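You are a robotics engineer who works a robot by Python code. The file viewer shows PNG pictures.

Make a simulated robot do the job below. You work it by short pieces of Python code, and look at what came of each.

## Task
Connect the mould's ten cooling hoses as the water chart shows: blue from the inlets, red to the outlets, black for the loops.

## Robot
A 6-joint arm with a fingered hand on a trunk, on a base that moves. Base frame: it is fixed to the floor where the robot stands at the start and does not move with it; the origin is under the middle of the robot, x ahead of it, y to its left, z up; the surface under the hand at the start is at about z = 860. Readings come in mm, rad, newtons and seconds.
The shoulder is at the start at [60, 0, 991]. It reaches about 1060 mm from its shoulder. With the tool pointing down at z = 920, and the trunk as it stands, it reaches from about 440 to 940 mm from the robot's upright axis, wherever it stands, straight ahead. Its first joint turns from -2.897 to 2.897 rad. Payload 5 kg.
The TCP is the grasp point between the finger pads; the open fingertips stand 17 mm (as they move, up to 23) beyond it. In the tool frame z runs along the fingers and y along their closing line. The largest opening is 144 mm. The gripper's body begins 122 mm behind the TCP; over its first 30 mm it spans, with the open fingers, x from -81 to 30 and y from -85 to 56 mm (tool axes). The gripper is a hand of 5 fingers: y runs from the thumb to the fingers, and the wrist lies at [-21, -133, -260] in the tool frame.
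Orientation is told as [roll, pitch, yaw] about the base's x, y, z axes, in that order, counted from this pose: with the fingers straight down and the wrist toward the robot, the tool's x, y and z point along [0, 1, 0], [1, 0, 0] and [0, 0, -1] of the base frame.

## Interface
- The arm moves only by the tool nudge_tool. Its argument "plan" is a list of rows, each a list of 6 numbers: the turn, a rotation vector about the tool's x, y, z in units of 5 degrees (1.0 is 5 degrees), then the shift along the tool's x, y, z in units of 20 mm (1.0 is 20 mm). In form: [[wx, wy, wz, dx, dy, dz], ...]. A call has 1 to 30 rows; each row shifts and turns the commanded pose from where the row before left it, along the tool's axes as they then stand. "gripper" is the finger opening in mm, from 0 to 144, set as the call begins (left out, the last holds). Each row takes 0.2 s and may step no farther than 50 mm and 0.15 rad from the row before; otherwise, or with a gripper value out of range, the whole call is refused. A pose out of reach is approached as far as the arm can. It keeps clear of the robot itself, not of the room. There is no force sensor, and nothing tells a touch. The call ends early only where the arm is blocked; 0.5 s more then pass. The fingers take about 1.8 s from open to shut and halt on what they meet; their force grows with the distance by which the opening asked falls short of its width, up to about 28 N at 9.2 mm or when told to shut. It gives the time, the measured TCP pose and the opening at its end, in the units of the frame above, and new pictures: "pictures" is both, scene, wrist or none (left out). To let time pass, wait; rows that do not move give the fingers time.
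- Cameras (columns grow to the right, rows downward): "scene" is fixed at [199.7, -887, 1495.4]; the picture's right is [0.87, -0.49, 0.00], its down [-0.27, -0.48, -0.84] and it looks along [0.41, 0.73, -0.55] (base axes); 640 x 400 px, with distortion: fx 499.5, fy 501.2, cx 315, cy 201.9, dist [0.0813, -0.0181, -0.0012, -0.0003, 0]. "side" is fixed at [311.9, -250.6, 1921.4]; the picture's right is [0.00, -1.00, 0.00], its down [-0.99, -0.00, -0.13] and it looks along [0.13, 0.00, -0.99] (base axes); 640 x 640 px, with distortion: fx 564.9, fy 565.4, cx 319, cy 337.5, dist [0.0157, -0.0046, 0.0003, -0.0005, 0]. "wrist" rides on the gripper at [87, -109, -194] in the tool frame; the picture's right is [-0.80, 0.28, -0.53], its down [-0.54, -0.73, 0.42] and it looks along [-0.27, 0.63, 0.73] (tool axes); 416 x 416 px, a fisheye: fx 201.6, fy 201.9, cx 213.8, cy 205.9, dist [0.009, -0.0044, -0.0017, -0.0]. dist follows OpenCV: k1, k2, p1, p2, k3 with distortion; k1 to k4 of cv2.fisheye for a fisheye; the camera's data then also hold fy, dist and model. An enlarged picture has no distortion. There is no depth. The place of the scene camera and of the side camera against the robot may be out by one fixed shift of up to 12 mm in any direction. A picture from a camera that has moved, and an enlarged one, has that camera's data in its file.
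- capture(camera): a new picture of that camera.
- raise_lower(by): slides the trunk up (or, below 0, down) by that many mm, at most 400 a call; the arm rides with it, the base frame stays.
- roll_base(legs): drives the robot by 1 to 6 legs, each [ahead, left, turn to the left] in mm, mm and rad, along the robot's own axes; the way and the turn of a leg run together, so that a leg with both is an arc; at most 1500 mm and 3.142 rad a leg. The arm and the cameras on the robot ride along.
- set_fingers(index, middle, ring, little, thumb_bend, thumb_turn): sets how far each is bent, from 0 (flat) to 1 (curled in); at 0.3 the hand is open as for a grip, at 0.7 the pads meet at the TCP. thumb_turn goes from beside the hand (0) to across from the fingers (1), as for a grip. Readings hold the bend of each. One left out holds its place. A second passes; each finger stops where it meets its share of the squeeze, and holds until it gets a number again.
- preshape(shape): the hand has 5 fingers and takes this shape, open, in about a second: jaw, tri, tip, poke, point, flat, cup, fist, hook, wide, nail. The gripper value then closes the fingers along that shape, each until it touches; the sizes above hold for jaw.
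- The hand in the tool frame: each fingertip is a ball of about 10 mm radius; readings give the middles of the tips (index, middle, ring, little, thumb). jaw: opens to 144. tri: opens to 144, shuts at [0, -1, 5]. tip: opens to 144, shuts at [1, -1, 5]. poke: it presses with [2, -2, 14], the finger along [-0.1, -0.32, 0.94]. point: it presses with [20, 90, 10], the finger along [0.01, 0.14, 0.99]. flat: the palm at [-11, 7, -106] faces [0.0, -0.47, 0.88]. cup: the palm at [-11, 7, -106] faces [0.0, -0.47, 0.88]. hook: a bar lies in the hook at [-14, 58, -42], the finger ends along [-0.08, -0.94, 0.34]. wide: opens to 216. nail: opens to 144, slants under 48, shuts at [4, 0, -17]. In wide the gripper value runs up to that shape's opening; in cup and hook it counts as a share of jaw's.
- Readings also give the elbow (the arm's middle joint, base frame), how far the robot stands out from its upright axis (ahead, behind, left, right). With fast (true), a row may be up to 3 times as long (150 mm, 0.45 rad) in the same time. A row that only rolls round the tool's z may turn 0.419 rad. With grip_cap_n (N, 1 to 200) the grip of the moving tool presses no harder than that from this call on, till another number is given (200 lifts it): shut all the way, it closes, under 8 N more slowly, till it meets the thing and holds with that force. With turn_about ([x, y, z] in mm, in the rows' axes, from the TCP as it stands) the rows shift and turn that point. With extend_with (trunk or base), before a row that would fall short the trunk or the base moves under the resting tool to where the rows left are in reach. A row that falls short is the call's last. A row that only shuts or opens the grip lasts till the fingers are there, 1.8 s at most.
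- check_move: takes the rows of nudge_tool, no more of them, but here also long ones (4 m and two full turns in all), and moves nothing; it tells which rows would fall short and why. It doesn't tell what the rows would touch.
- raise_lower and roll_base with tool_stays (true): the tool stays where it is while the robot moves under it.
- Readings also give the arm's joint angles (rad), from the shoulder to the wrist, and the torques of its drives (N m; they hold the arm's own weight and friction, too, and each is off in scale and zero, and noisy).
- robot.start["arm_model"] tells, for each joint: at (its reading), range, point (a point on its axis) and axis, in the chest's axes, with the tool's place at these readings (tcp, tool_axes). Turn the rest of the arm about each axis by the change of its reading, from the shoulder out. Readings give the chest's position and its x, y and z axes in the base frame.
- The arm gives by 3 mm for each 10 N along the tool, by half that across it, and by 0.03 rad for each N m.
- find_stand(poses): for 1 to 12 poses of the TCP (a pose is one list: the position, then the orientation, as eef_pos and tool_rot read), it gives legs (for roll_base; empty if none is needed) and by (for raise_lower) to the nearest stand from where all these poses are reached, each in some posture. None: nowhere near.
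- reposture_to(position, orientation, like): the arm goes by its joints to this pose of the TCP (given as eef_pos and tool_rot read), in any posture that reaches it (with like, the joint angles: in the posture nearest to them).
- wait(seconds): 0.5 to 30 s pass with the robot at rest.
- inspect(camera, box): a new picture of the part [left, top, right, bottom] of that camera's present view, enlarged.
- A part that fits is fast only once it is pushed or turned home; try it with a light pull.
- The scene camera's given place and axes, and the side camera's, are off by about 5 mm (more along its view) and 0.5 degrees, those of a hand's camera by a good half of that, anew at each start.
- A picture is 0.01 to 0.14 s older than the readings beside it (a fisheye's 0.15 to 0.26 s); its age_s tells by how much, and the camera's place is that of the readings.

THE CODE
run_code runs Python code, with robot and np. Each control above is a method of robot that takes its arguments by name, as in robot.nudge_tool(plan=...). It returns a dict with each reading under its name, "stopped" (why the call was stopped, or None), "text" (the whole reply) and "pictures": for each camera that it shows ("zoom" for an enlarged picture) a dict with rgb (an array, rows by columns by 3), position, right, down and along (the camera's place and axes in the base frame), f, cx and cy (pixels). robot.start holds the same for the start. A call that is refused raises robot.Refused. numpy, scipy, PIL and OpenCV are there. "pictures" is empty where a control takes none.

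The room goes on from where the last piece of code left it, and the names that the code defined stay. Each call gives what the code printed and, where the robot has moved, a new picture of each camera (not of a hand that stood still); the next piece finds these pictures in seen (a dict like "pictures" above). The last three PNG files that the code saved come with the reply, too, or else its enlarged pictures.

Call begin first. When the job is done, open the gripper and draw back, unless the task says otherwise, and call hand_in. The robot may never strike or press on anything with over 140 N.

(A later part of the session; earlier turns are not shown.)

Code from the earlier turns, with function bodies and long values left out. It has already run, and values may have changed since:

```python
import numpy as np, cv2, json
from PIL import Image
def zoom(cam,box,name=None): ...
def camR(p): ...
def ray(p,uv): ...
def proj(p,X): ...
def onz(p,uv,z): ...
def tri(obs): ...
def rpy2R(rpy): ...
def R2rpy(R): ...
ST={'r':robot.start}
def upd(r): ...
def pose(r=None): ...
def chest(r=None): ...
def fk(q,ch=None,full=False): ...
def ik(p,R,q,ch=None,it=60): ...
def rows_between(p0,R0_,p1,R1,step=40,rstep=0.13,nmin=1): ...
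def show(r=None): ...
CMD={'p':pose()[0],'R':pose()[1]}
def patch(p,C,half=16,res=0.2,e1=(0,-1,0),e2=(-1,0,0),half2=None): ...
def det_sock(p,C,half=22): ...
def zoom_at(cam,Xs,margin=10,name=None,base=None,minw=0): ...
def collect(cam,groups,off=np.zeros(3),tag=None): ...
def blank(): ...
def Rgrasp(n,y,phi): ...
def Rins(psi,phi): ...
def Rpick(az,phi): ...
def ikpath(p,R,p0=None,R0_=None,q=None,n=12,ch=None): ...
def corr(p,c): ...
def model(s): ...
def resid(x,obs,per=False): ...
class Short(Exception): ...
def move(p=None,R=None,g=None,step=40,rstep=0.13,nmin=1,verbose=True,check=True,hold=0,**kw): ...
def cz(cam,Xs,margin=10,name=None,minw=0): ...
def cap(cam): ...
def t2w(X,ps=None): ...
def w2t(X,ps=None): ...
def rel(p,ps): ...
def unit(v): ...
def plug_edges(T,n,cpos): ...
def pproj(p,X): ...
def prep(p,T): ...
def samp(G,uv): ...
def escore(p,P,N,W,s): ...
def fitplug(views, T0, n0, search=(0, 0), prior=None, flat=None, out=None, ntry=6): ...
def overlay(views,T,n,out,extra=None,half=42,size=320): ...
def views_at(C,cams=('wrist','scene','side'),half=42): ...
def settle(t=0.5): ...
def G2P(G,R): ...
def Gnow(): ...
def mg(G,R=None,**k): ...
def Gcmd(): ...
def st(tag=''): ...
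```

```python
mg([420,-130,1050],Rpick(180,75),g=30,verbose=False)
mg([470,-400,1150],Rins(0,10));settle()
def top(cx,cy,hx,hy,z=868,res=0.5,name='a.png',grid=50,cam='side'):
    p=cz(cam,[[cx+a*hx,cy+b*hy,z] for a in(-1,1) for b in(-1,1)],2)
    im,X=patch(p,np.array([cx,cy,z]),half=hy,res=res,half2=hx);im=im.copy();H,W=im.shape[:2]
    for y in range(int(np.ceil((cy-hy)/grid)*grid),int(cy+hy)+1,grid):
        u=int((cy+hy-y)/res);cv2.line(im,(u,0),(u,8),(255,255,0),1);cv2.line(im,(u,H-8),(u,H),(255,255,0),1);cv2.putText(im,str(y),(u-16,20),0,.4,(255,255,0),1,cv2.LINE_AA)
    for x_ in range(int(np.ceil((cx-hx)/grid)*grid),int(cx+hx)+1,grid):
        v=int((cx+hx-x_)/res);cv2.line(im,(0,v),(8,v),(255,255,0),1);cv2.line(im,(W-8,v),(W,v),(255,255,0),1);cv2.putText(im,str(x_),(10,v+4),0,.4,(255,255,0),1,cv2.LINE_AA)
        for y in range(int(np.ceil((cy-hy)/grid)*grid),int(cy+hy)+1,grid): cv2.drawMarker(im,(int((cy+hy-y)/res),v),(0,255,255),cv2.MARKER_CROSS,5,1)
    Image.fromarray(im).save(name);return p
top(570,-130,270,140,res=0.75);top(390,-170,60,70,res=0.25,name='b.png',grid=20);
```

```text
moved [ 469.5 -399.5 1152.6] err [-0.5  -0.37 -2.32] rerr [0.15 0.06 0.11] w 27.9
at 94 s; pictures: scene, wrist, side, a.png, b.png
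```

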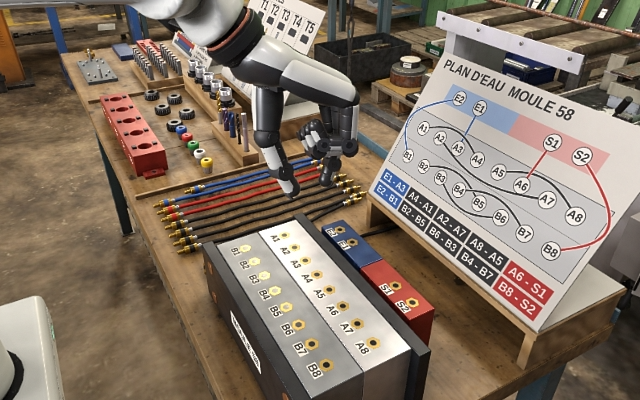

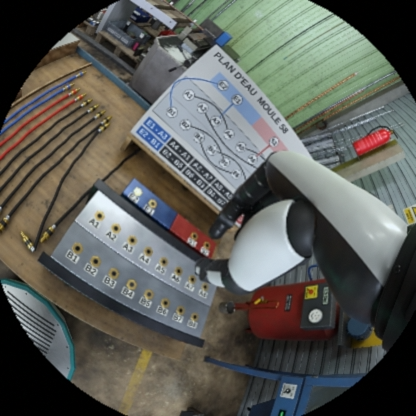

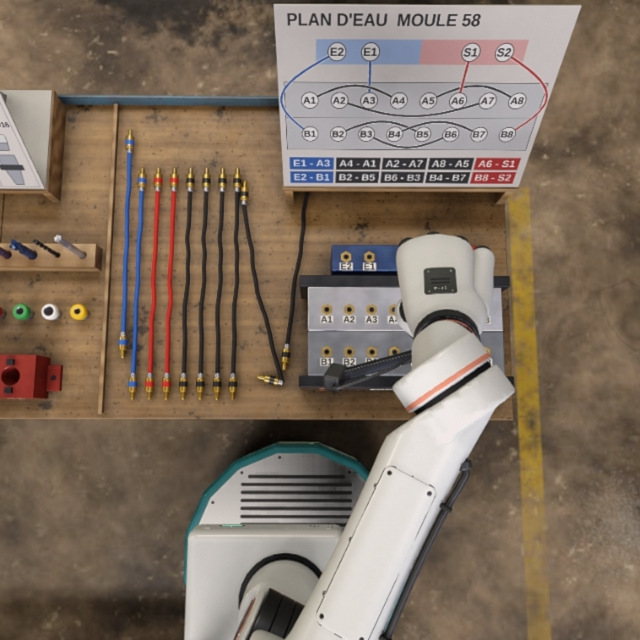

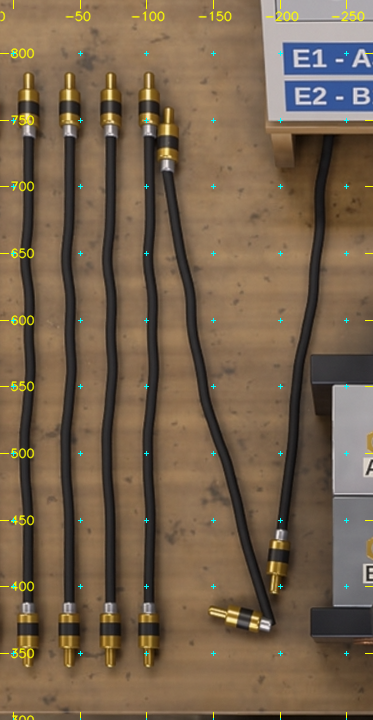

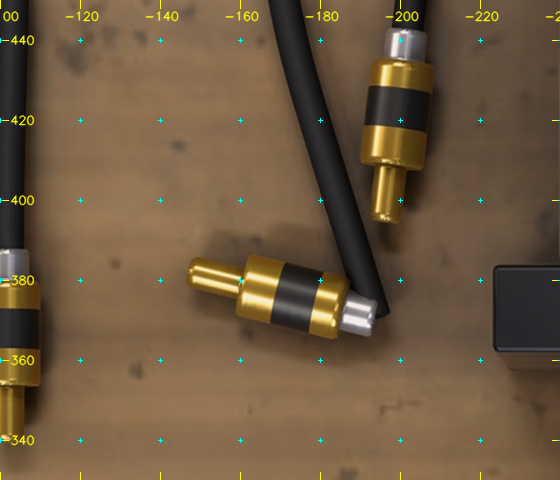

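```python
CMD['p']=CMD['p']+np.array([0,0,-1.5])
V=views_at(np.array([363,-102,868.]),('scene','side'))
T,n,sc=fitplug(V,[339,-102,869],[-1,0,0],search=(3,5),ntry=2);print(T,n,sc)
R=Rpick(180,50)
mg([420,-115,1080],Rpick(180,85),g=20,verbose=False)
G=T-34*n;G[2]=900
mg(G+[0,-2,0],R);settle()
V=views_at(T-24*n,('wrist','scene'))
T2,n2,sc=fitplug(V,T,n,search=(3,5),ntry=2,out='a.png');print(T2,n2,sc);st()
cz('side',[Gnow()],30,'b.png');
```

```text
[ 339.3  -102.23  870.37] [-1.  0. -0.] [0.46, 0.48]
moved [ 376.  -104.5  902.8] err [-0.52 -0.21 -1.03] rerr [0.23 0.68 0.13] w 21.4
[ 339.31 -101.27  869.5 ] [-1.    0.02 -0.03] [0.21, 0.35]
 G [ 372.94 -106.07  900.1 ] cmd [ 373.3  -104.29  900.  ] w 21.4 f [ 1.5 18.1  5.1] [  0.5 -20.4   3.9] tq [  2.05 -25.45 -13.15   1.73   2.78  -0.53]
at 100 s; pictures: scene, wrist, side, a.png, b.png
```

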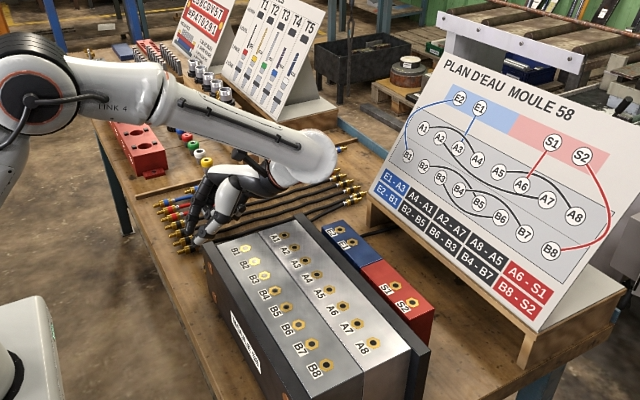

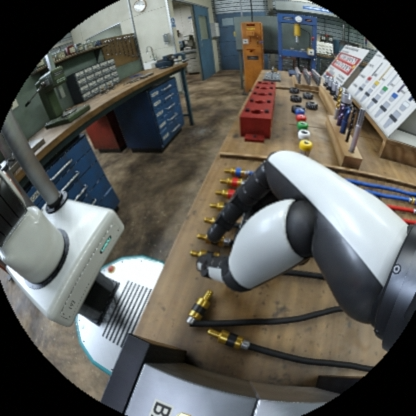

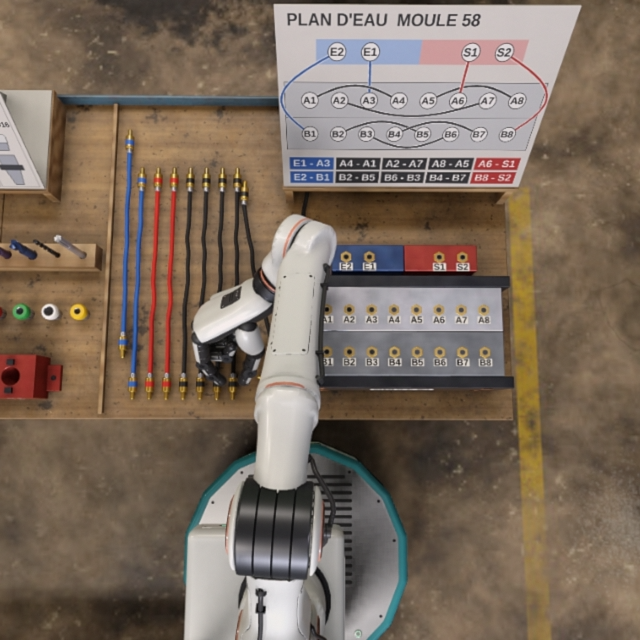

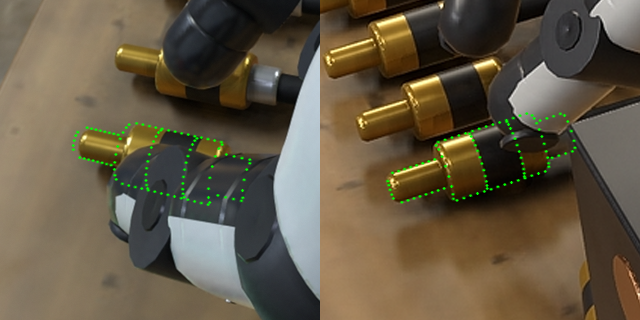

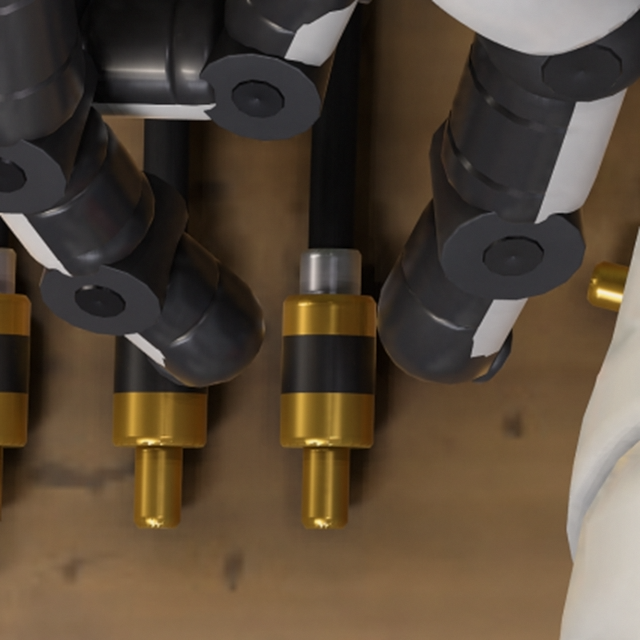

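```python
G=np.array([373,-103.5,0])
for z in [884,879,876,874]:
    G[2]=z;mg(G,verbose=False,hold=1,step=8);st()
cz('side',[Gnow()],30,'a.png');
move(g=0,verbose=False,hold=3,grip_cap_n=200);st('closed')
G[2]=900;mg(G,verbose=False,step=6);settle();st()
V=views_at(Gnow()+[-10,0,-5],('wrist','scene','side'))
T,n,sc=fitplug(V,Gnow()+[-34,0,-5],[-1,0,0],search=(5,15),ntry=4,out='b.png');print(T,n,sc,w2t(T),n@pose()[1])
```

```text
G [ 373.03 -104.76  884.01] cmd [ 373.  -103.5  884. ] w 21.4 f [ 1.5 18.1  5.1] [  0.5 -20.4   3.9] tq [  1.43 -25.91 -12.86   1.74   2.95  -0.53]
 G [ 371.43 -104.21  879.26] cmd [ 373.  -103.5  879. ] w 19.7 f [ 1.1 19.6  6.2] [  0.5 -20.4   3.9] tq [  1.63 -25.84 -12.74   1.68   2.73  -0.56]
 G [ 370.73 -103.51  876.36] cmd [ 373.  -103.5  876. ] w 19.6 f [ 1.1 19.6  6.2] [  0.5 -20.4   3.9] tq [  1.5  -25.93 -12.72   1.76   2.73  -0.47]
 G [ 371.11 -103.    875.29] cmd [ 373.  -103.5  874. ] w 22.7 f [ 1.2 18.6  4.6] [  0.5 -20.4   3.9] tq [  2.06 -25.72 -12.74   1.68   2.84  -0.53]
closed G [ 373.54 -100.3   881.13] cmd [ 373.  -103.5  874. ] w 9.0 f [ 1.8 10.7  4.2] [ 2.8 -7.3  1.7] tq [  1.45 -21.88 -10.89   0.73   0.53  -0.93]
 G [ 372.07 -102.16  901.07] cmd [ 373.  -103.5  900. ] w 0.0 f [3.1 8.4 5.8] [-0.3 -6.5  3.7] tq [  2.04 -24.81 -13.28   1.67   2.86  -0.5 ]
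[ 339.08 -108.3   893.16] [-1.   -0.04 -0.  ] [0.08, 0.19, 0.25] [21.55 -5.09 32.06] [ 0.76 -0.04  0.64]
at 107 s; pictures: scene, wrist, side, a.png, b.png
```

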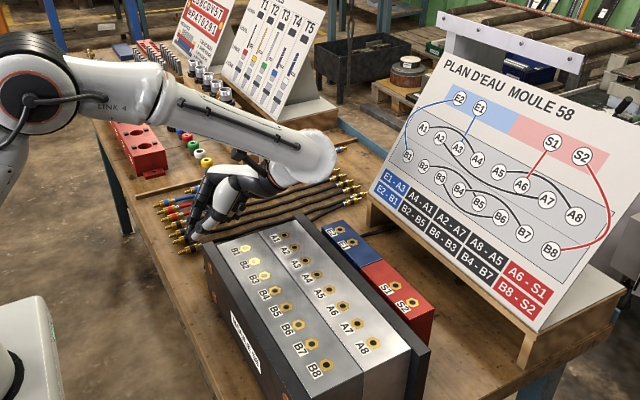

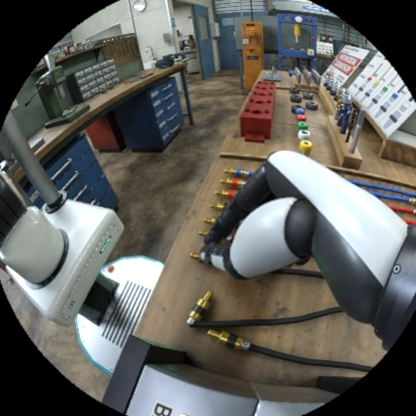

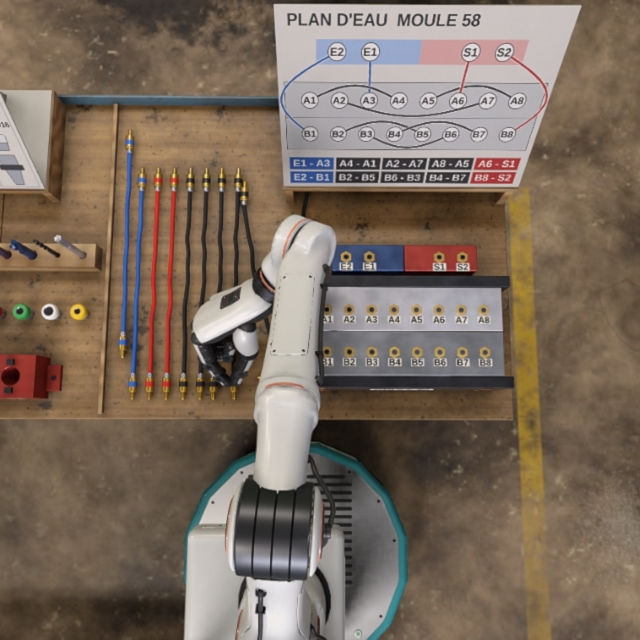

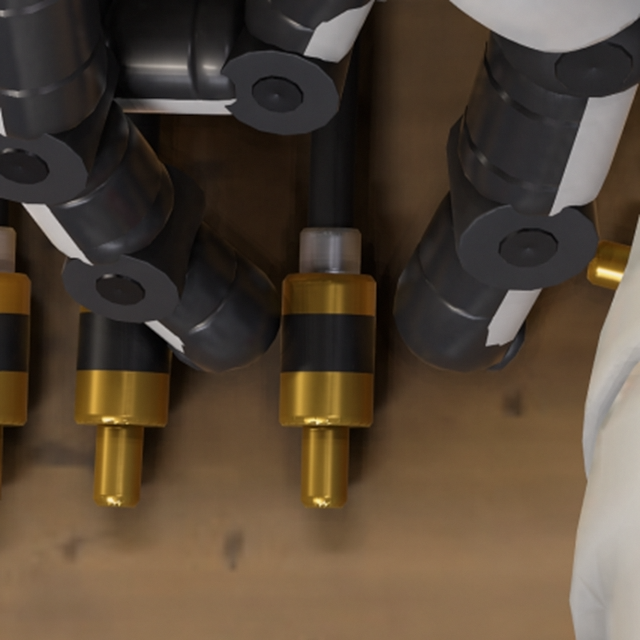

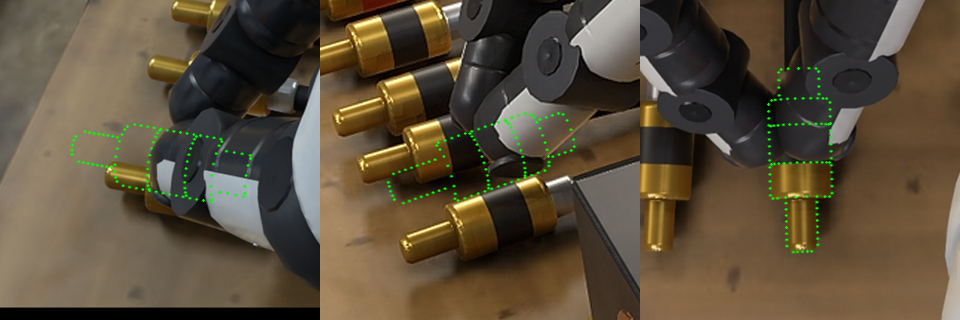

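```python
move(g=22,verbose=False,hold=3);mg([373,-103,930],verbose=False);settle()
V=views_at(np.array([363,-102,868.]),('wrist','scene','side'))
T,n,sc=fitplug(V,[339,-102,869],[-1,0,0],search=(3,5),ntry=2,out='a.png');print(T,n,sc)
G=T-33*n;G[1]+=0.5
for z in [884,876,873,871]:
    G[2]=z;mg(G,verbose=False,hold=1,step=15);st()
move(g=0,verbose=False,hold=3,grip_cap_n=6);st('closed')
move(verbose=False,hold=5);st('closed')
cz('side',[Gnow()],30,'b.png');
G[2]=895;mg(G,verbose=False,step=6);settle();st()
cz('scene',[Gnow()],30,'c.png');
```

```text
[ 339.71 -104.89  870.06] [-1.   -0.04  0.01] [0.06, 0.42, 0.4]
 G [ 371.9 -103.1  883.3] cmd [ 372.69 -103.21  884.  ] w 21.3 f [-0.2 21.2  5.5] [  0.1 -23.    3.6] tq [  2.15 -26.14 -12.7    1.75   2.79  -0.48]
 G [ 372.5  -104.3   876.19] cmd [ 372.69 -103.21  876.  ] w 21.4 f [-0.2 21.2  5.5] [  0.1 -23.    3.6] tq [  1.91 -25.33 -12.89   1.75   2.78  -0.56]
 G [ 371.45 -102.71  873.1 ] cmd [ 372.69 -103.21  873.  ] w 21.5 f [-0.2 21.2  5.5] [  1.2 -21.6   4. ] tq [  1.45 -24.6  -12.25   1.51   2.5   -0.64]
 G [ 372.69 -103.93  874.29] cmd [ 372.69 -103.21  871.  ] w 21.6 f [ 0.3 20.8  5.7] [  1.2 -21.6   4. ] tq [  1.55 -22.98 -12.01   1.35   1.66  -0.89]
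closed G [ 371.9  -104.67  873.68] cmd [ 372.69 -103.21  871.  ] w 6.7 f [ 0.7 13.9  6.2] [  1.8 -16.    5.4] tq [  1.67 -23.67 -11.86   1.24   1.89  -0.73]
closed G [ 372.48 -104.75  874.23] cmd [ 372.69 -103.21  871.  ] w 8.1 f [ 0.7 13.9  6.2] [  1.9 -16.8   3.5] tq [  2.14 -23.66 -12.01   1.16   1.89  -0.79]
 G [ 370.44 -106.21  896.18] cmd [ 372.69 -103.21  895.  ] w 0.1 f [2.2 6.2 6.1] [ -0.3 -11.4   5.5] tq [  1.52 -25.09 -13.23   1.69   2.79  -0.46]
at 118 s; pictures: scene, wrist, side, a.png, b.png, c.png
```

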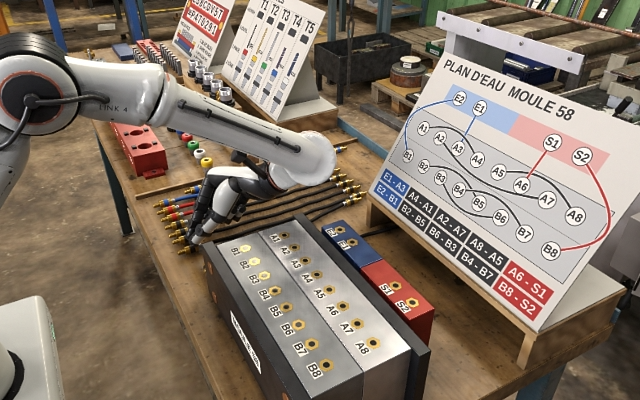

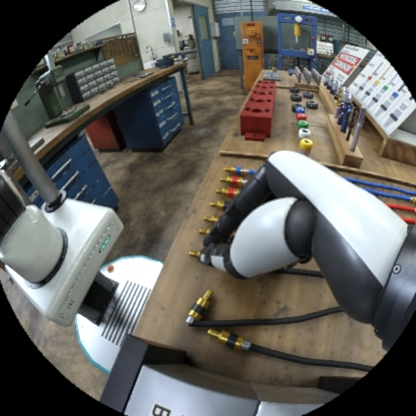

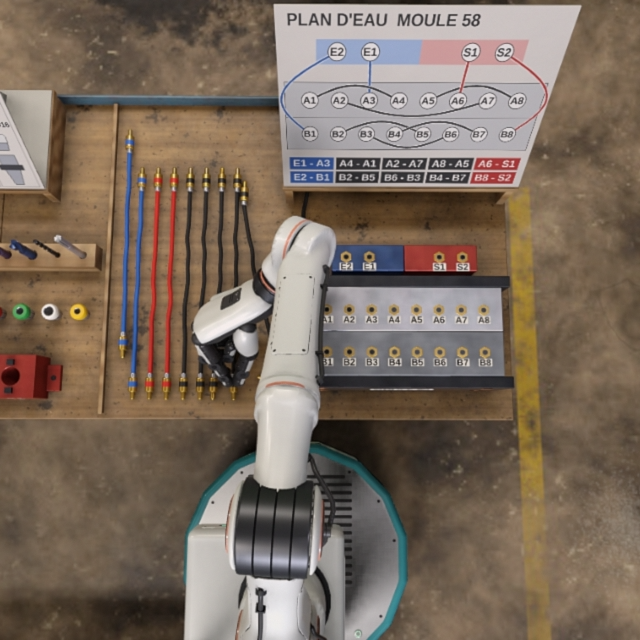

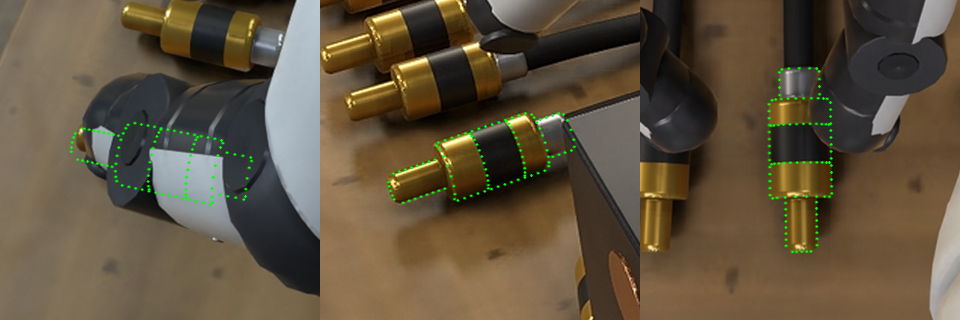

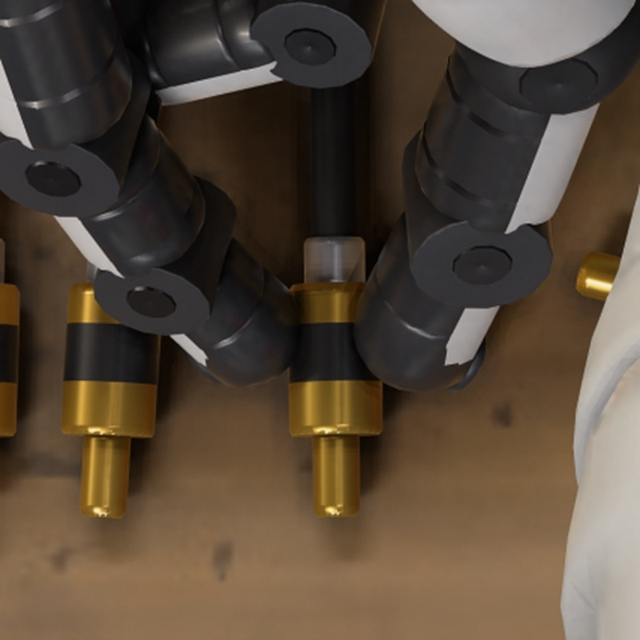

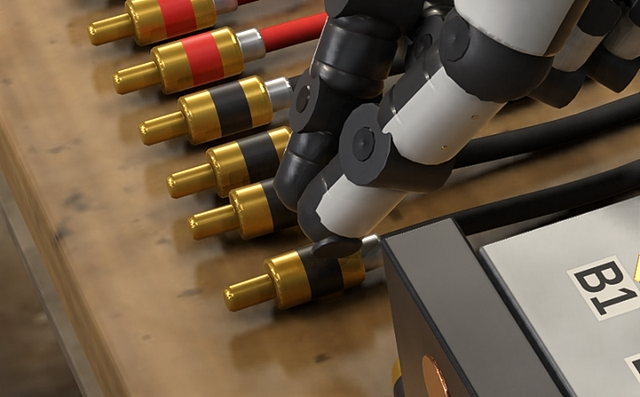

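```python
mg([400,-115,1000],Rpick(180,65),g=16,verbose=False,grip_cap_n=200)
mg([440,-200,1100],Rpick(150,90),verbose=False)
G=np.array([440,-500,1170.]);sc_=cap('scene');d=unit(G-sc_['position']);zt=unit(np.array([0,0,-1.])+d*d[2]);Rv=np.array([d,np.cross(zt,d),zt]).T
mg(G,Rv);settle()
def toolview(name,c=(0,0,-10),half=48,cam='scene',res=0.15):
    pm,Rm=pose();p=cz(cam,t2w([[0,c[1]+a*half,c[2]+b*half*.62] for a in (-1,1) for b in (-1,1)]),1)
    im,X=patch(p,t2w(c),half=half,res=res,e1=Rm[:,1],e2=Rm[:,2],half2=half*.62);im=np.clip((im/255.)**0.6*255,0,255).astype(np.uint8).copy();H,W=im.shape[:2]
    f=np.array(ST['r']['fingertips'])
    for i in (0,4): cv2.circle(im,(int(W/2+(f[i,1]-c[1])/res),int(H/2+(f[i,2]-c[2])/res)),int(10/res),(0,255,0),1,cv2.LINE_AA)
    for y in range(-40,41,10):
        for z in range(-40,30,10): cv2.drawMarker(im,(int(W/2+(y-c[1])/res),int(H/2+(z-c[2])/res)),(0,255,255) if (y or z) else (255,0,0),cv2.MARKER_CROSS,5,1)
    Image.fromarray(im).save(name);print(f[[0,4]],ST['r']['bend'],ST['r']['grip_width'])
toolview('a.png',c=(0,0,-5))
upd(robot.preshape(shape='nail'));move(g=16,verbose=False,hold=8);settle();toolview('b.png',c=(0,0,-20))
move(g=6,verbose=False,hold=3);settle();toolview('c.png',c=(0,0,-20))
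```

```text
moved [ 440.1 -496.5 1173. ] err [-1.39  1.02 -1.08] rerr [ 0.49 -0.03 -0.18] w 17.1
[[  1.6  16.8   5.1]
 [  0.6 -20.    3.7]] [0.66, 0.93, 0.95, 0.96, 0.66, 1.0] 17.1
[[  4.2  17.7 -16.2]
 [  3.  -19.2 -18.4]] [0.73, 0.93, 0.95, 0.96, 0.51, 1.0] 16.0
[[  4.3  12.1 -16.2]
 [  4.  -14.5 -17.4]] [0.74, 0.93, 0.95, 0.96, 0.54, 1.0] 4.8
at 133 s; pictures: scene, wrist, side, a.png, b.png, c.png
```

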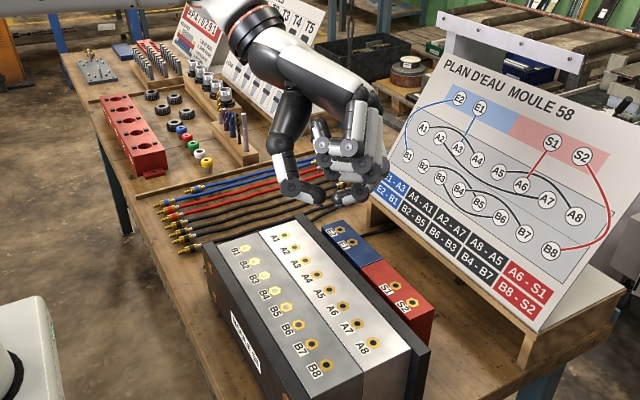

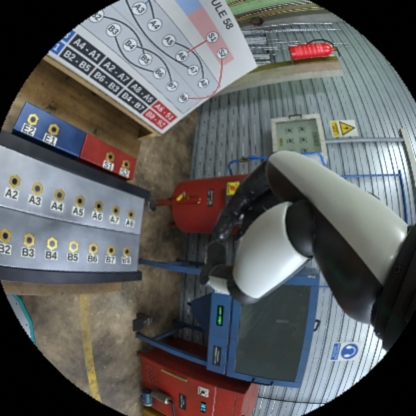

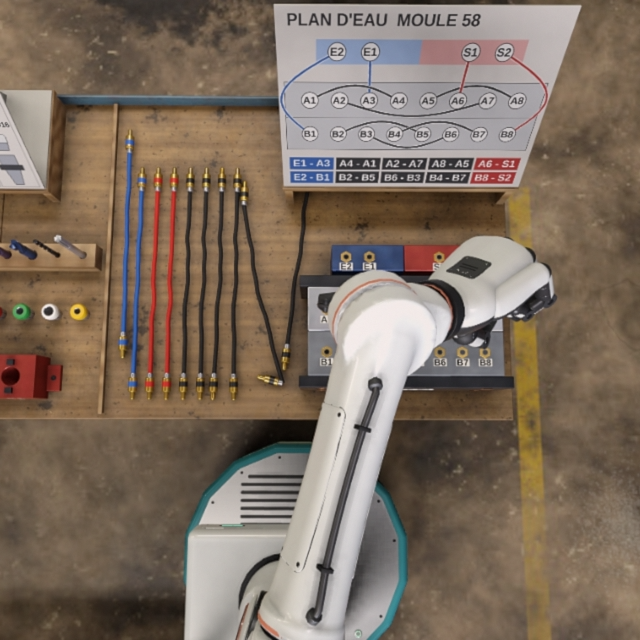

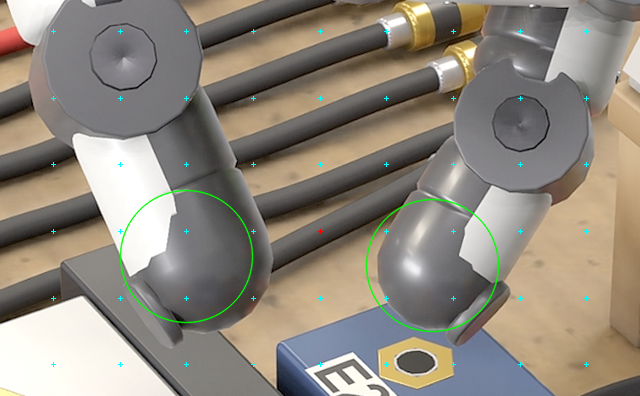

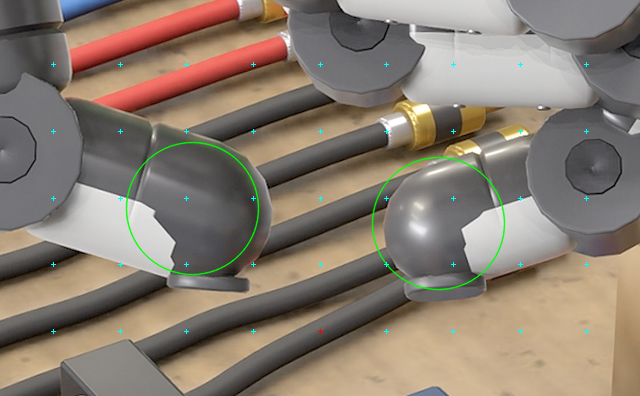

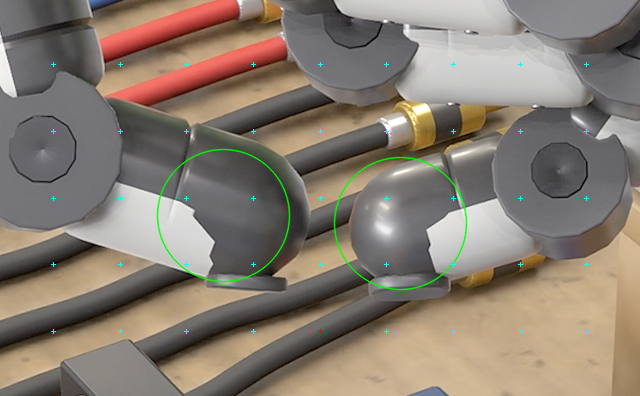

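```python
upd(robot.preshape(shape='tip'));move(g=22,verbose=False,hold=6)
mg([440,-250,1120],Rpick(130,90),verbose=False)
V=views_at(np.array([363,-102,868.]),('scene','side'))
T,n,sc=fitplug(V,[339,-103,869],[-1,0,0],search=(3,5),ntry=2);print(T,n,sc)
R=Rpick(180,90);G=T-27*n
mg([G[0]+10,G[1],1050],R,verbose=False);mg([G[0],G[1]+.5,920],verbose=True);settle()
V=views_at(T-24*n,('wrist','scene'))
print(fitplug(V,T,n,search=(3,5),ntry=2))
for z in [884,876,873,871]:
    G[2]=z;mg(G,verbose=False,hold=1,step=15);st()
move(g=0,verbose=False,hold=3,grip_cap_n=5);st('closed')
cz('wrist',[Gnow()],24,'a.png');
for z in [874,877,881,889]:
    G[2]=z;mg(G,verbose=False,hold=1);st()
settle();cz('wrist',[Gnow()],24,'b.png');cz('scene',[Gnow()],30,'c.png');
```

```text
[ 338.94 -104.14  870.24] [-1.   -0.02 -0.  ] [0.43, 0.47]
moved [ 365.1 -102.   926.2] err [-0.84  1.21  1.2 ] rerr [ 0.23 -0.06 -0.33] w 23.2
(array([ 339.07, -101.7 ,  868.3 ]), array([-1.  , -0.03,  0.02]), [0.4, 0.46])
 G [ 364.75 -103.67  884.45] cmd [ 365.94 -103.71  884.  ] w 23.2 f [ 1.3 21.4  5.5] [  0.4 -23.    4.6] tq [  1.33 -15.84 -14.36   1.85   1.74  -0.33]
 G [ 363.85 -104.56  876.14] cmd [ 365.94 -103.71  876.  ] w 23.2 f [ 1.3 21.4  5.5] [  0.4 -23.    4.6] tq [  2.08 -16.12 -13.96   1.76   1.78  -0.4 ]
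 G [ 363.46 -104.57  871.95] cmd [ 365.94 -103.71  873.  ] w 23.2 f [ 1.3 21.4  5.5] [  0.4 -23.    4.6] tq [  2.06 -15.81 -14.12   1.71   1.8   -0.39]
 G [ 363.86 -104.64  872.  ] cmd [ 365.94 -103.71  871.  ] w 22.8 f [ 1.3 21.4  5.5] [  0.2 -22.3   3.5] tq [  1.23 -13.81 -13.67   1.6    1.37  -0.52]
closed G [ 364.61 -104.83  873.59] cmd [ 365.94 -103.71  871.  ] w 10.9 f [ 0.2 13.9  6.7] [ -0.2 -16.6   3.9] tq [  2.08 -14.71 -12.9    1.15   1.33  -0.47]
 G [ 364.15 -102.49  873.2 ] cmd [ 365.94 -103.71  874.  ] w 10.9 f [ 0.9 15.2  5.9] [ -0.2 -16.6   3.9] tq [  1.19 -16.22 -14.22   1.64   1.88  -0.35]
 G [ 364.95 -104.11  876.7 ] cmd [ 365.94 -103.71  877.  ] w 10.9 f [ 0.9 15.2  5.9] [ -0.2 -16.6   3.9] tq [  2.17 -15.45 -14.83   1.65   1.93  -0.38]
 G [ 365.05 -105.01  881.1 ] cmd [ 365.94 -103.71  881.  ] w 10.9 f [ 0.9 15.2  5.9] [ -0.2 -16.6   3.9] tq [  2.01 -15.23 -14.58   1.8    1.93  -0.44]
 G [ 364.95 -104.01  888.9 ] cmd [ 365.94 -103.71  889.  ] w 10.9 f [ 0.9 15.2  5.9] [ -0.2 -16.6   3.9] tq [  2.05 -15.88 -14.64   1.72   2.03  -0.34]
at 152 s; pictures: scene, wrist, side, a.png, b.png, c.png
```

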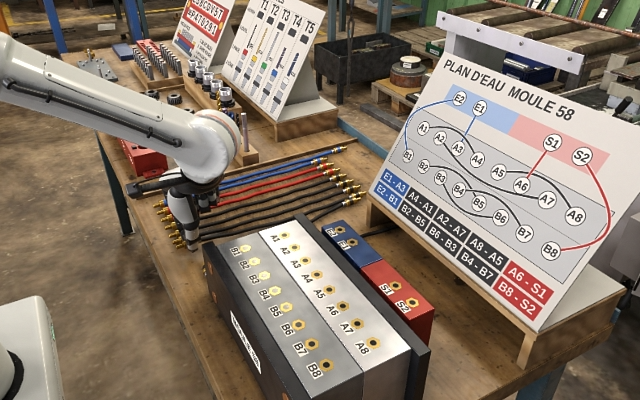

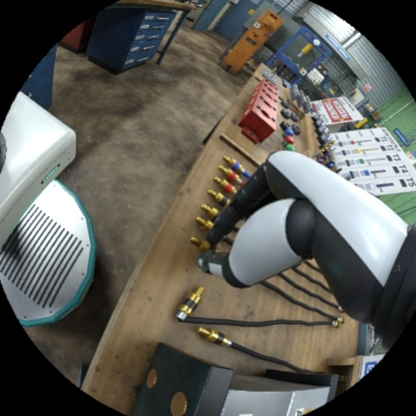

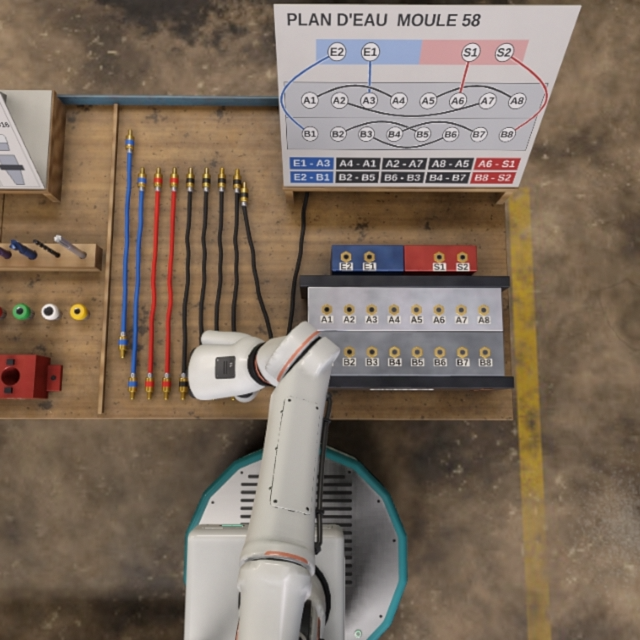

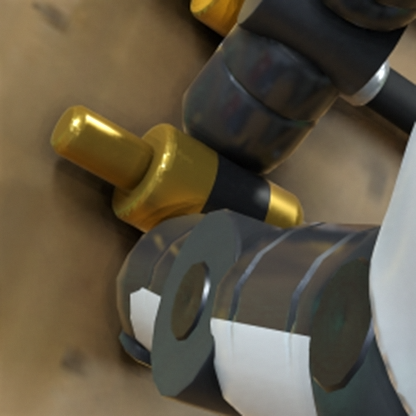

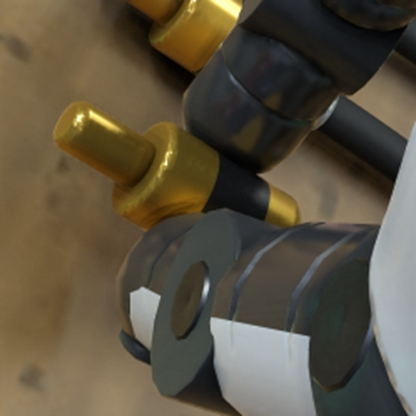

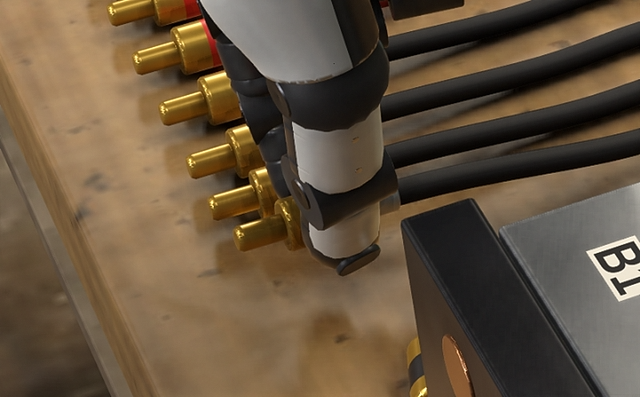

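```python
def inhand(T0=None,n0=None,cams=('wrist','scene'),search=(3,8),out='a.png',ntry=3,pr=True):
    pm,Rm=pose()
    T0=t2w(IH['T']) if T0 is None else np.array(T0,float);n0=Rm@IH['n'] if n0 is None else n0
    V=views_at(T0-20*unit(n0),cams,half=34);T,n,sc=fitplug(V,T0,n0,search=search,ntry=ntry,out=out)
    IH['T']=w2t(T);IH['n']=n@Rm;f=np.array(ST['r']['fingertips']);g=(f[0]+f[4])/2;s=(IH['T']-g)@IH['n'];off=IH['T']-s*IH['n']-g
    if pr: print('tip',T,'n',n,sc,'| tool T',IH['T'],'n',IH['n'],'phi %.1f s %.1f'%(np.degrees(np.arctan2(IH['n'][0],IH['n'][2])),s),'off',off,'w',ST['r']['grip_width'])
    return T,n
IH={}
inhand(Gnow()+[-26,0,-4],np.array([-1.,0,0]))
for c in [8,12,18,28]:
    move(g=0,verbose=False,hold=5,grip_cap_n=c);settle();st(c)
    if ST['r']['grip_width']<5:break
    inhand(out='b.png',search=(0,0))
```

```text
tip [ 338.89 -103.87  885.71] n [-1.   -0.06  0.07] [0.3, 0.21] | tool T [26.3  -0.47  8.11] n [ 1.   -0.06 -0.07] phi 94.2 s 25.6 off [0.47 1.7  5.1 ] w 10.9
8 G [ 364.5  -104.31  888.25] cmd [ 365.94 -103.71  889.  ] w 10.3 f [ 1.  13.2  6.5] [  0.4 -15.2   4.6] tq [  2.06 -15.59 -14.47   1.77   1.9   -0.37]
tip [ 338.89 -104.07  885.66] n [-1.   -0.06  0.07] [0.28, 0.21] | tool T [26.3  -0.67  8.17] n [ 1.   -0.06 -0.07] phi 94.1 s 25.3 off [0.41 1.74 4.42] w 10.3
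12 G [ 364.5  -104.31  888.25] cmd [ 365.94 -103.71  889.  ] w 7.1 f [ 1.  13.2  6.5] [  0.4 -15.2   4.6] tq [  1.76 -15.86 -14.79   1.81   1.88  -0.39]
tip [ 338.97 -103.27  885.07] n [-0.99 -0.06  0.13] [0.27, 0.21] | tool T [26.22  0.13  8.75] n [ 0.99 -0.06 -0.13] phi 97.5 s 24.8 off [0.99 2.58 6.42] w 7.1
18 G [ 364.   -104.46  888.55] cmd [ 365.94 -103.71  889.  ] w 7.4 f [ 2.  12.9  5.9] [  0.4 -15.2   4.6] tq [  1.89 -15.54 -14.6    1.76   2.    -0.35]
tip [ 338.64 -104.41  885.39] n [-0.98 -0.1   0.15] [0.26, 0.22] | tool T [26.56 -1.01  8.42] n [ 0.98 -0.09 -0.15] phi 98.5 s 24.5 off [1.24 2.44 6.76] w 7.4
28 G [ 363.61 -105.12  888.65] cmd [ 365.94 -103.71  889.  ] w 0.0 f [2.2 5.1 6.4] [ 0.8 -8.7  4.1] tq [  1.94 -15.75 -14.32   1.69   1.84  -0.33]
at 159 s; pictures: scene, wrist, side, a.png, b.png
```

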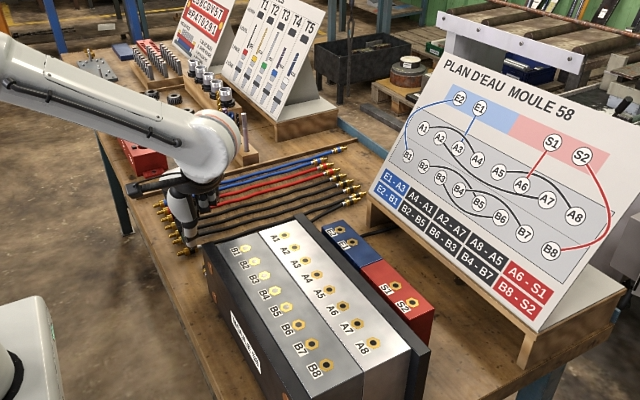

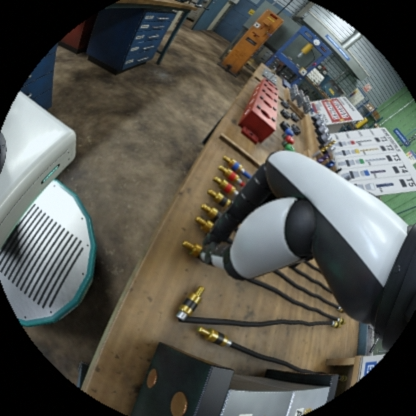

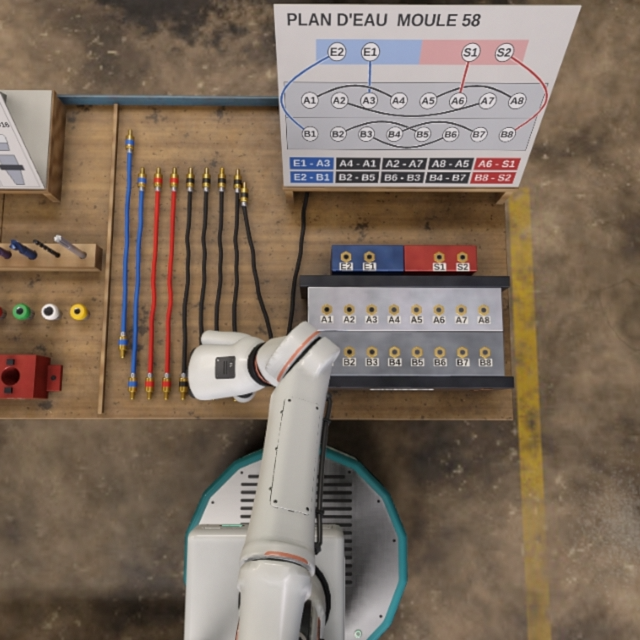

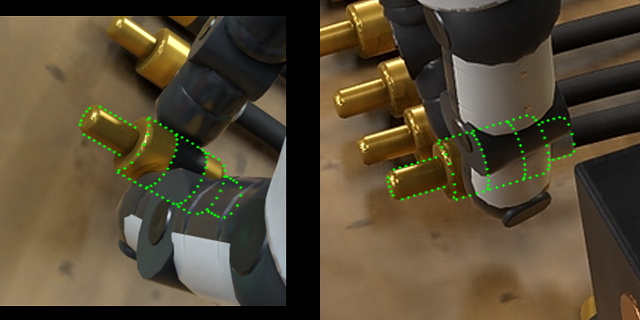

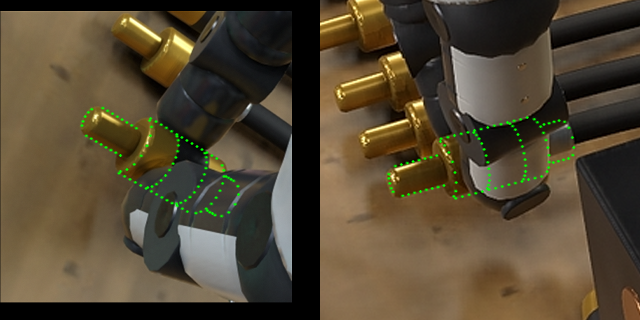

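```python
move(g=16,verbose=False,hold=3,grip_cap_n=200);mg([400,-110,960],verbose=False);settle()
V=views_at(np.array([363,-104,868.]),('wrist','scene'))
T,n,sc=fitplug(V,[339,-104,868.5],[-1,0,0],search=(9,20),ntry=5,out='a.png');print(T,n,sc)
cz('wrist',[T,T-90*n],20,'b.png');
```

```text
[ 337.52 -107.08  870.1 ] [-1.   -0.02  0.  ] [0.47, 0.33]
at 162 s; pictures: scene, wrist, side, a.png, b.png
```

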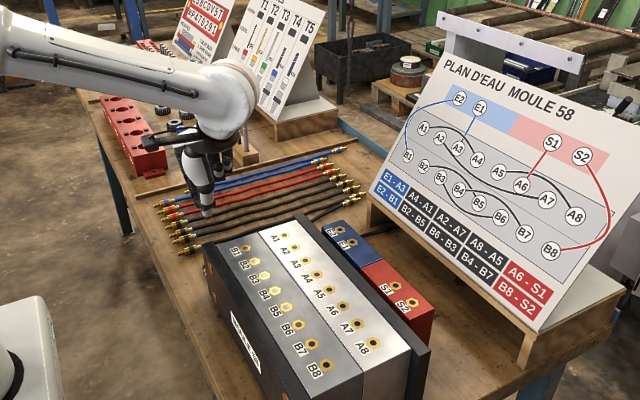

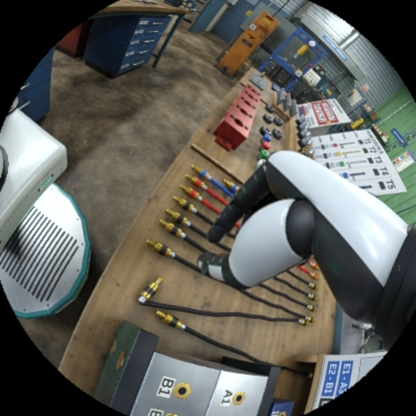

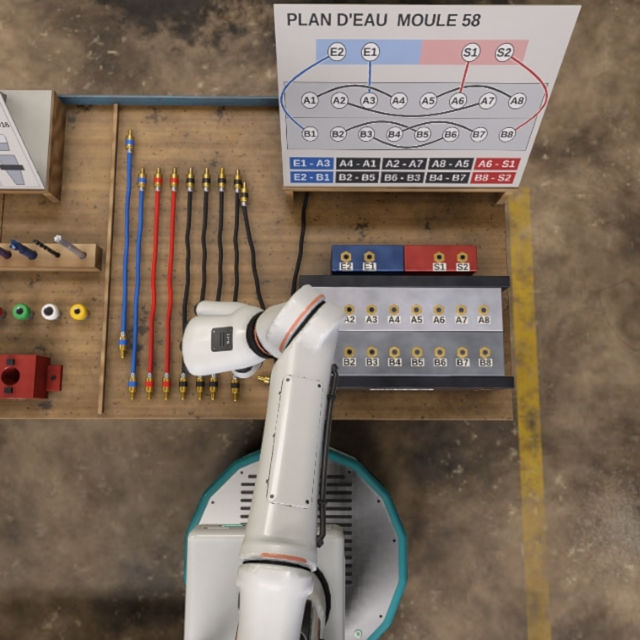

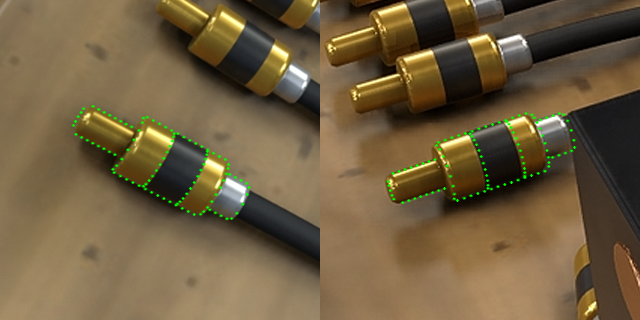

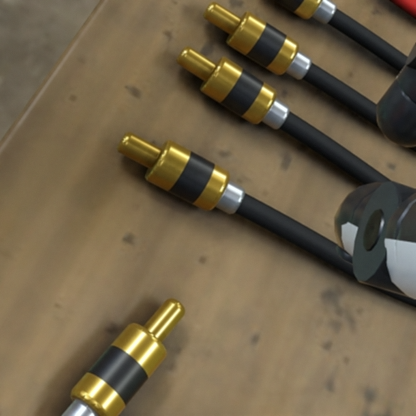

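```python
G=T-59*n;G[1]+=0.7
for z in [890,876,873,871]:
    G[2]=z;mg(G,verbose=False,hold=1,step=25);st()
move(g=0,verbose=False,hold=3,grip_cap_n=5);st('closed')
cz('wrist',[Gnow()],24,'a.png');
for z in [877,889,905,925,945]:
    G[2]=z;mg(G,verbose=False,step=6);st()
settle(1);cz('wrist',[Gnow()+[0,0,-20]],34,'b.png');cz('scene',[Gnow()+[40,0,-20]],50,'c.png');
```

```text
G [ 395.05 -106.76  890.2 ] cmd [ 396.5  -105.06  890.  ] w 17.0 f [ 0.9 16.   5.3] [  0.4 -19.1   4.1] tq [  2.33 -17.28 -14.64   1.87   1.81  -0.41]
 G [ 394.65 -106.76  875.4 ] cmd [ 396.5  -105.06  876.  ] w 17.0 f [ 0.9 16.   5.3] [  0.4 -19.1   4.1] tq [  1.71 -17.72 -14.27   1.77   1.76  -0.37]
 G [ 395.56 -107.25  873.1 ] cmd [ 396.5  -105.06  873.  ] w 17.0 f [ 0.9 16.   5.3] [  0.4 -19.1   4.1] tq [  1.74 -17.53 -14.57   1.76   1.84  -0.37]
 G [ 395.56 -106.86  872.3 ] cmd [ 396.5  -105.06  871.  ] w 17.1 f [ 0.9 16.   5.3] [  0.4 -19.1   4.1] tq [  1.18 -16.56 -13.54   1.41   1.51  -0.37]
closed G [ 394.92 -107.48  870.54] cmd [ 396.5  -105.06  871.  ] w 0.1 f [2.5 8.2 7.5] [  0.3 -14.6   6.4] tq [  2.02 -15.81 -12.63   0.64   1.09  -0.4 ]
 G [ 393.09 -109.65  876.24] cmd [ 396.5  -105.06  877.  ] w 0.1 f [2.2 5.1 5.1] [  0.3 -14.6   6.4] tq [  2.05 -17.19 -14.38   1.57   1.78  -0.42]
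 G [ 393.73 -108.55  890.74] cmd [ 396.5  -105.06  889.  ] w 0.1 f [2.2 5.1 5.1] [  0.  -12.8   5.8] tq [  2.13 -17.59 -14.68   1.69   2.02  -0.48]
 G [ 394.83 -109.95  904.04] cmd [ 396.5  -105.06  905.  ] w 0.1 f [2.2 5.1 5.1] [  0.  -12.8   5.8] tq [  1.34 -17.24 -15.34   1.71   1.94  -0.36]
 G [ 394.28 -110.35  924.14] cmd [ 396.5  -105.06  925.  ] w 0.1 f [2.2 5.1 5.1] [ -0.3 -13.2   5.2] tq [  1.96 -17.07 -15.25   1.82   1.97  -0.38]
 G [ 393.88 -109.85  945.04] cmd [ 396.5  -105.06  945.  ] w 0.1 f [2.2 5.1 5.1] [ -0.3 -13.2   5.2] tq [  1.54 -16.91 -15.41   1.85   1.98  -0.29]
at 173 s; pictures: scene, wrist, side, a.png, b.png, c.png
```

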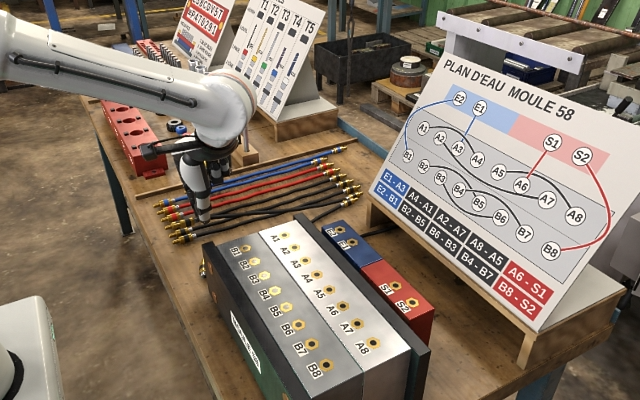

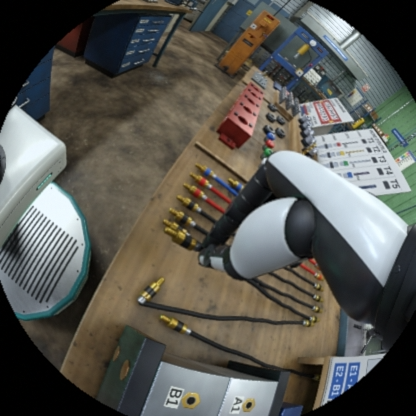

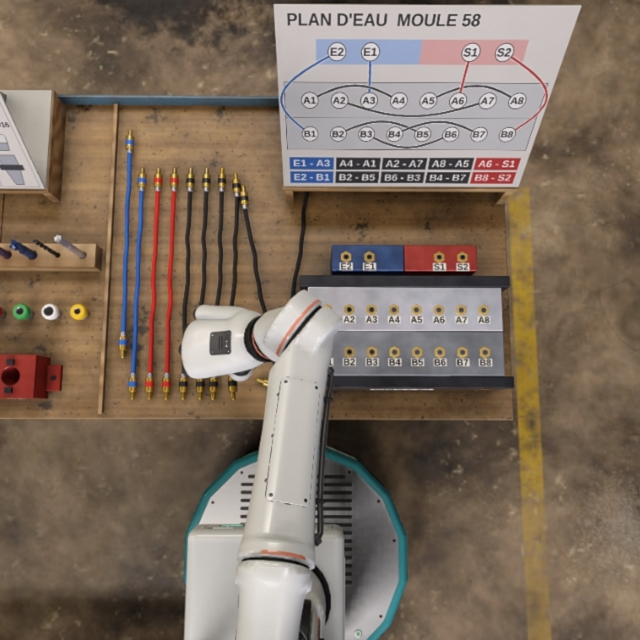

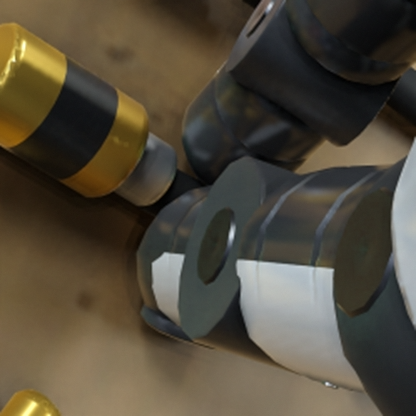

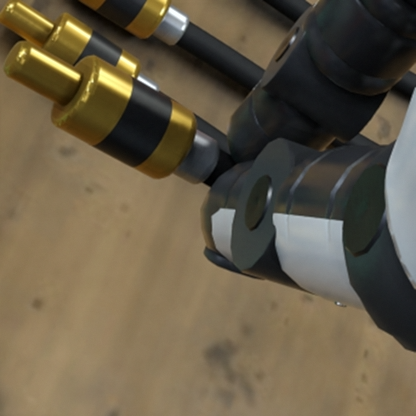

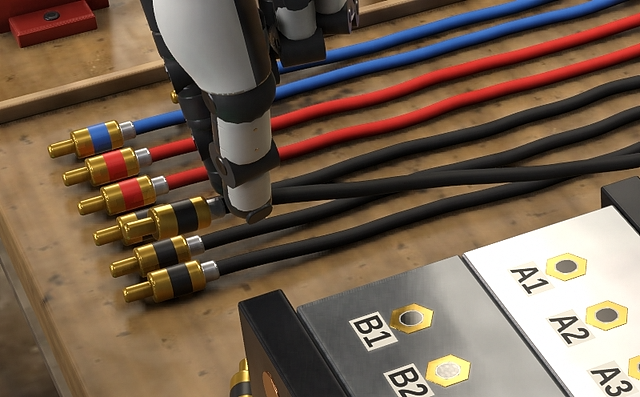

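```python
T,n=inhand(Gnow()+[-57,0,-5],np.array([-1.,0,0]),search=(8,15),ntry=5)
settle(3);inhand(search=(0,0))
mg([420,-110,1010],verbose=False,step=8);settle(1);st()
T,n=inhand(search=(6,25),ntry=5)
cz('wrist',[T-50*n],18,'b.png');cz('scene',[T-50*n],22,'c.png');
```

```text
tip [ 336.83 -113.89  942.16] n [-0.99 -0.1   0.12] [0.52, 0.48] | tool T [58.13 -8.    7.72] n [ 0.99 -0.09 -0.13] phi 97.3 s 56.5 off [1.36 1.37 9.67] w 0.1
tip [ 336.83 -113.91  942.2 ] n [-0.99 -0.1   0.12] [0.52, 0.49] | tool T [58.03 -8.02  7.68] n [ 0.99 -0.09 -0.12] phi 97.0 s 56.5 off [1.25 1.21 9.34] w 0.1
 G [ 417.82 -112.9  1008.8 ] cmd [ 420. -110. 1010.] w 0.1 f [2.2 5.1 5.1] [ -0.2 -11.9   5.5] tq [  1.91 -18.08 -15.94   2.13   1.74  -0.41]
tip [ 364.54 -120.81 1021.88] n [-0.91 -0.13  0.39] [0.55, 0.51] | tool T [ 54.31 -11.02  -7.84] n [ 0.91 -0.12 -0.39] phi 113.2 s 54.7 off [ 3.43 -0.9   8.28] w 0.1
at 179 s; pictures: scene, wrist, side, a.png, b.png, c.png
```

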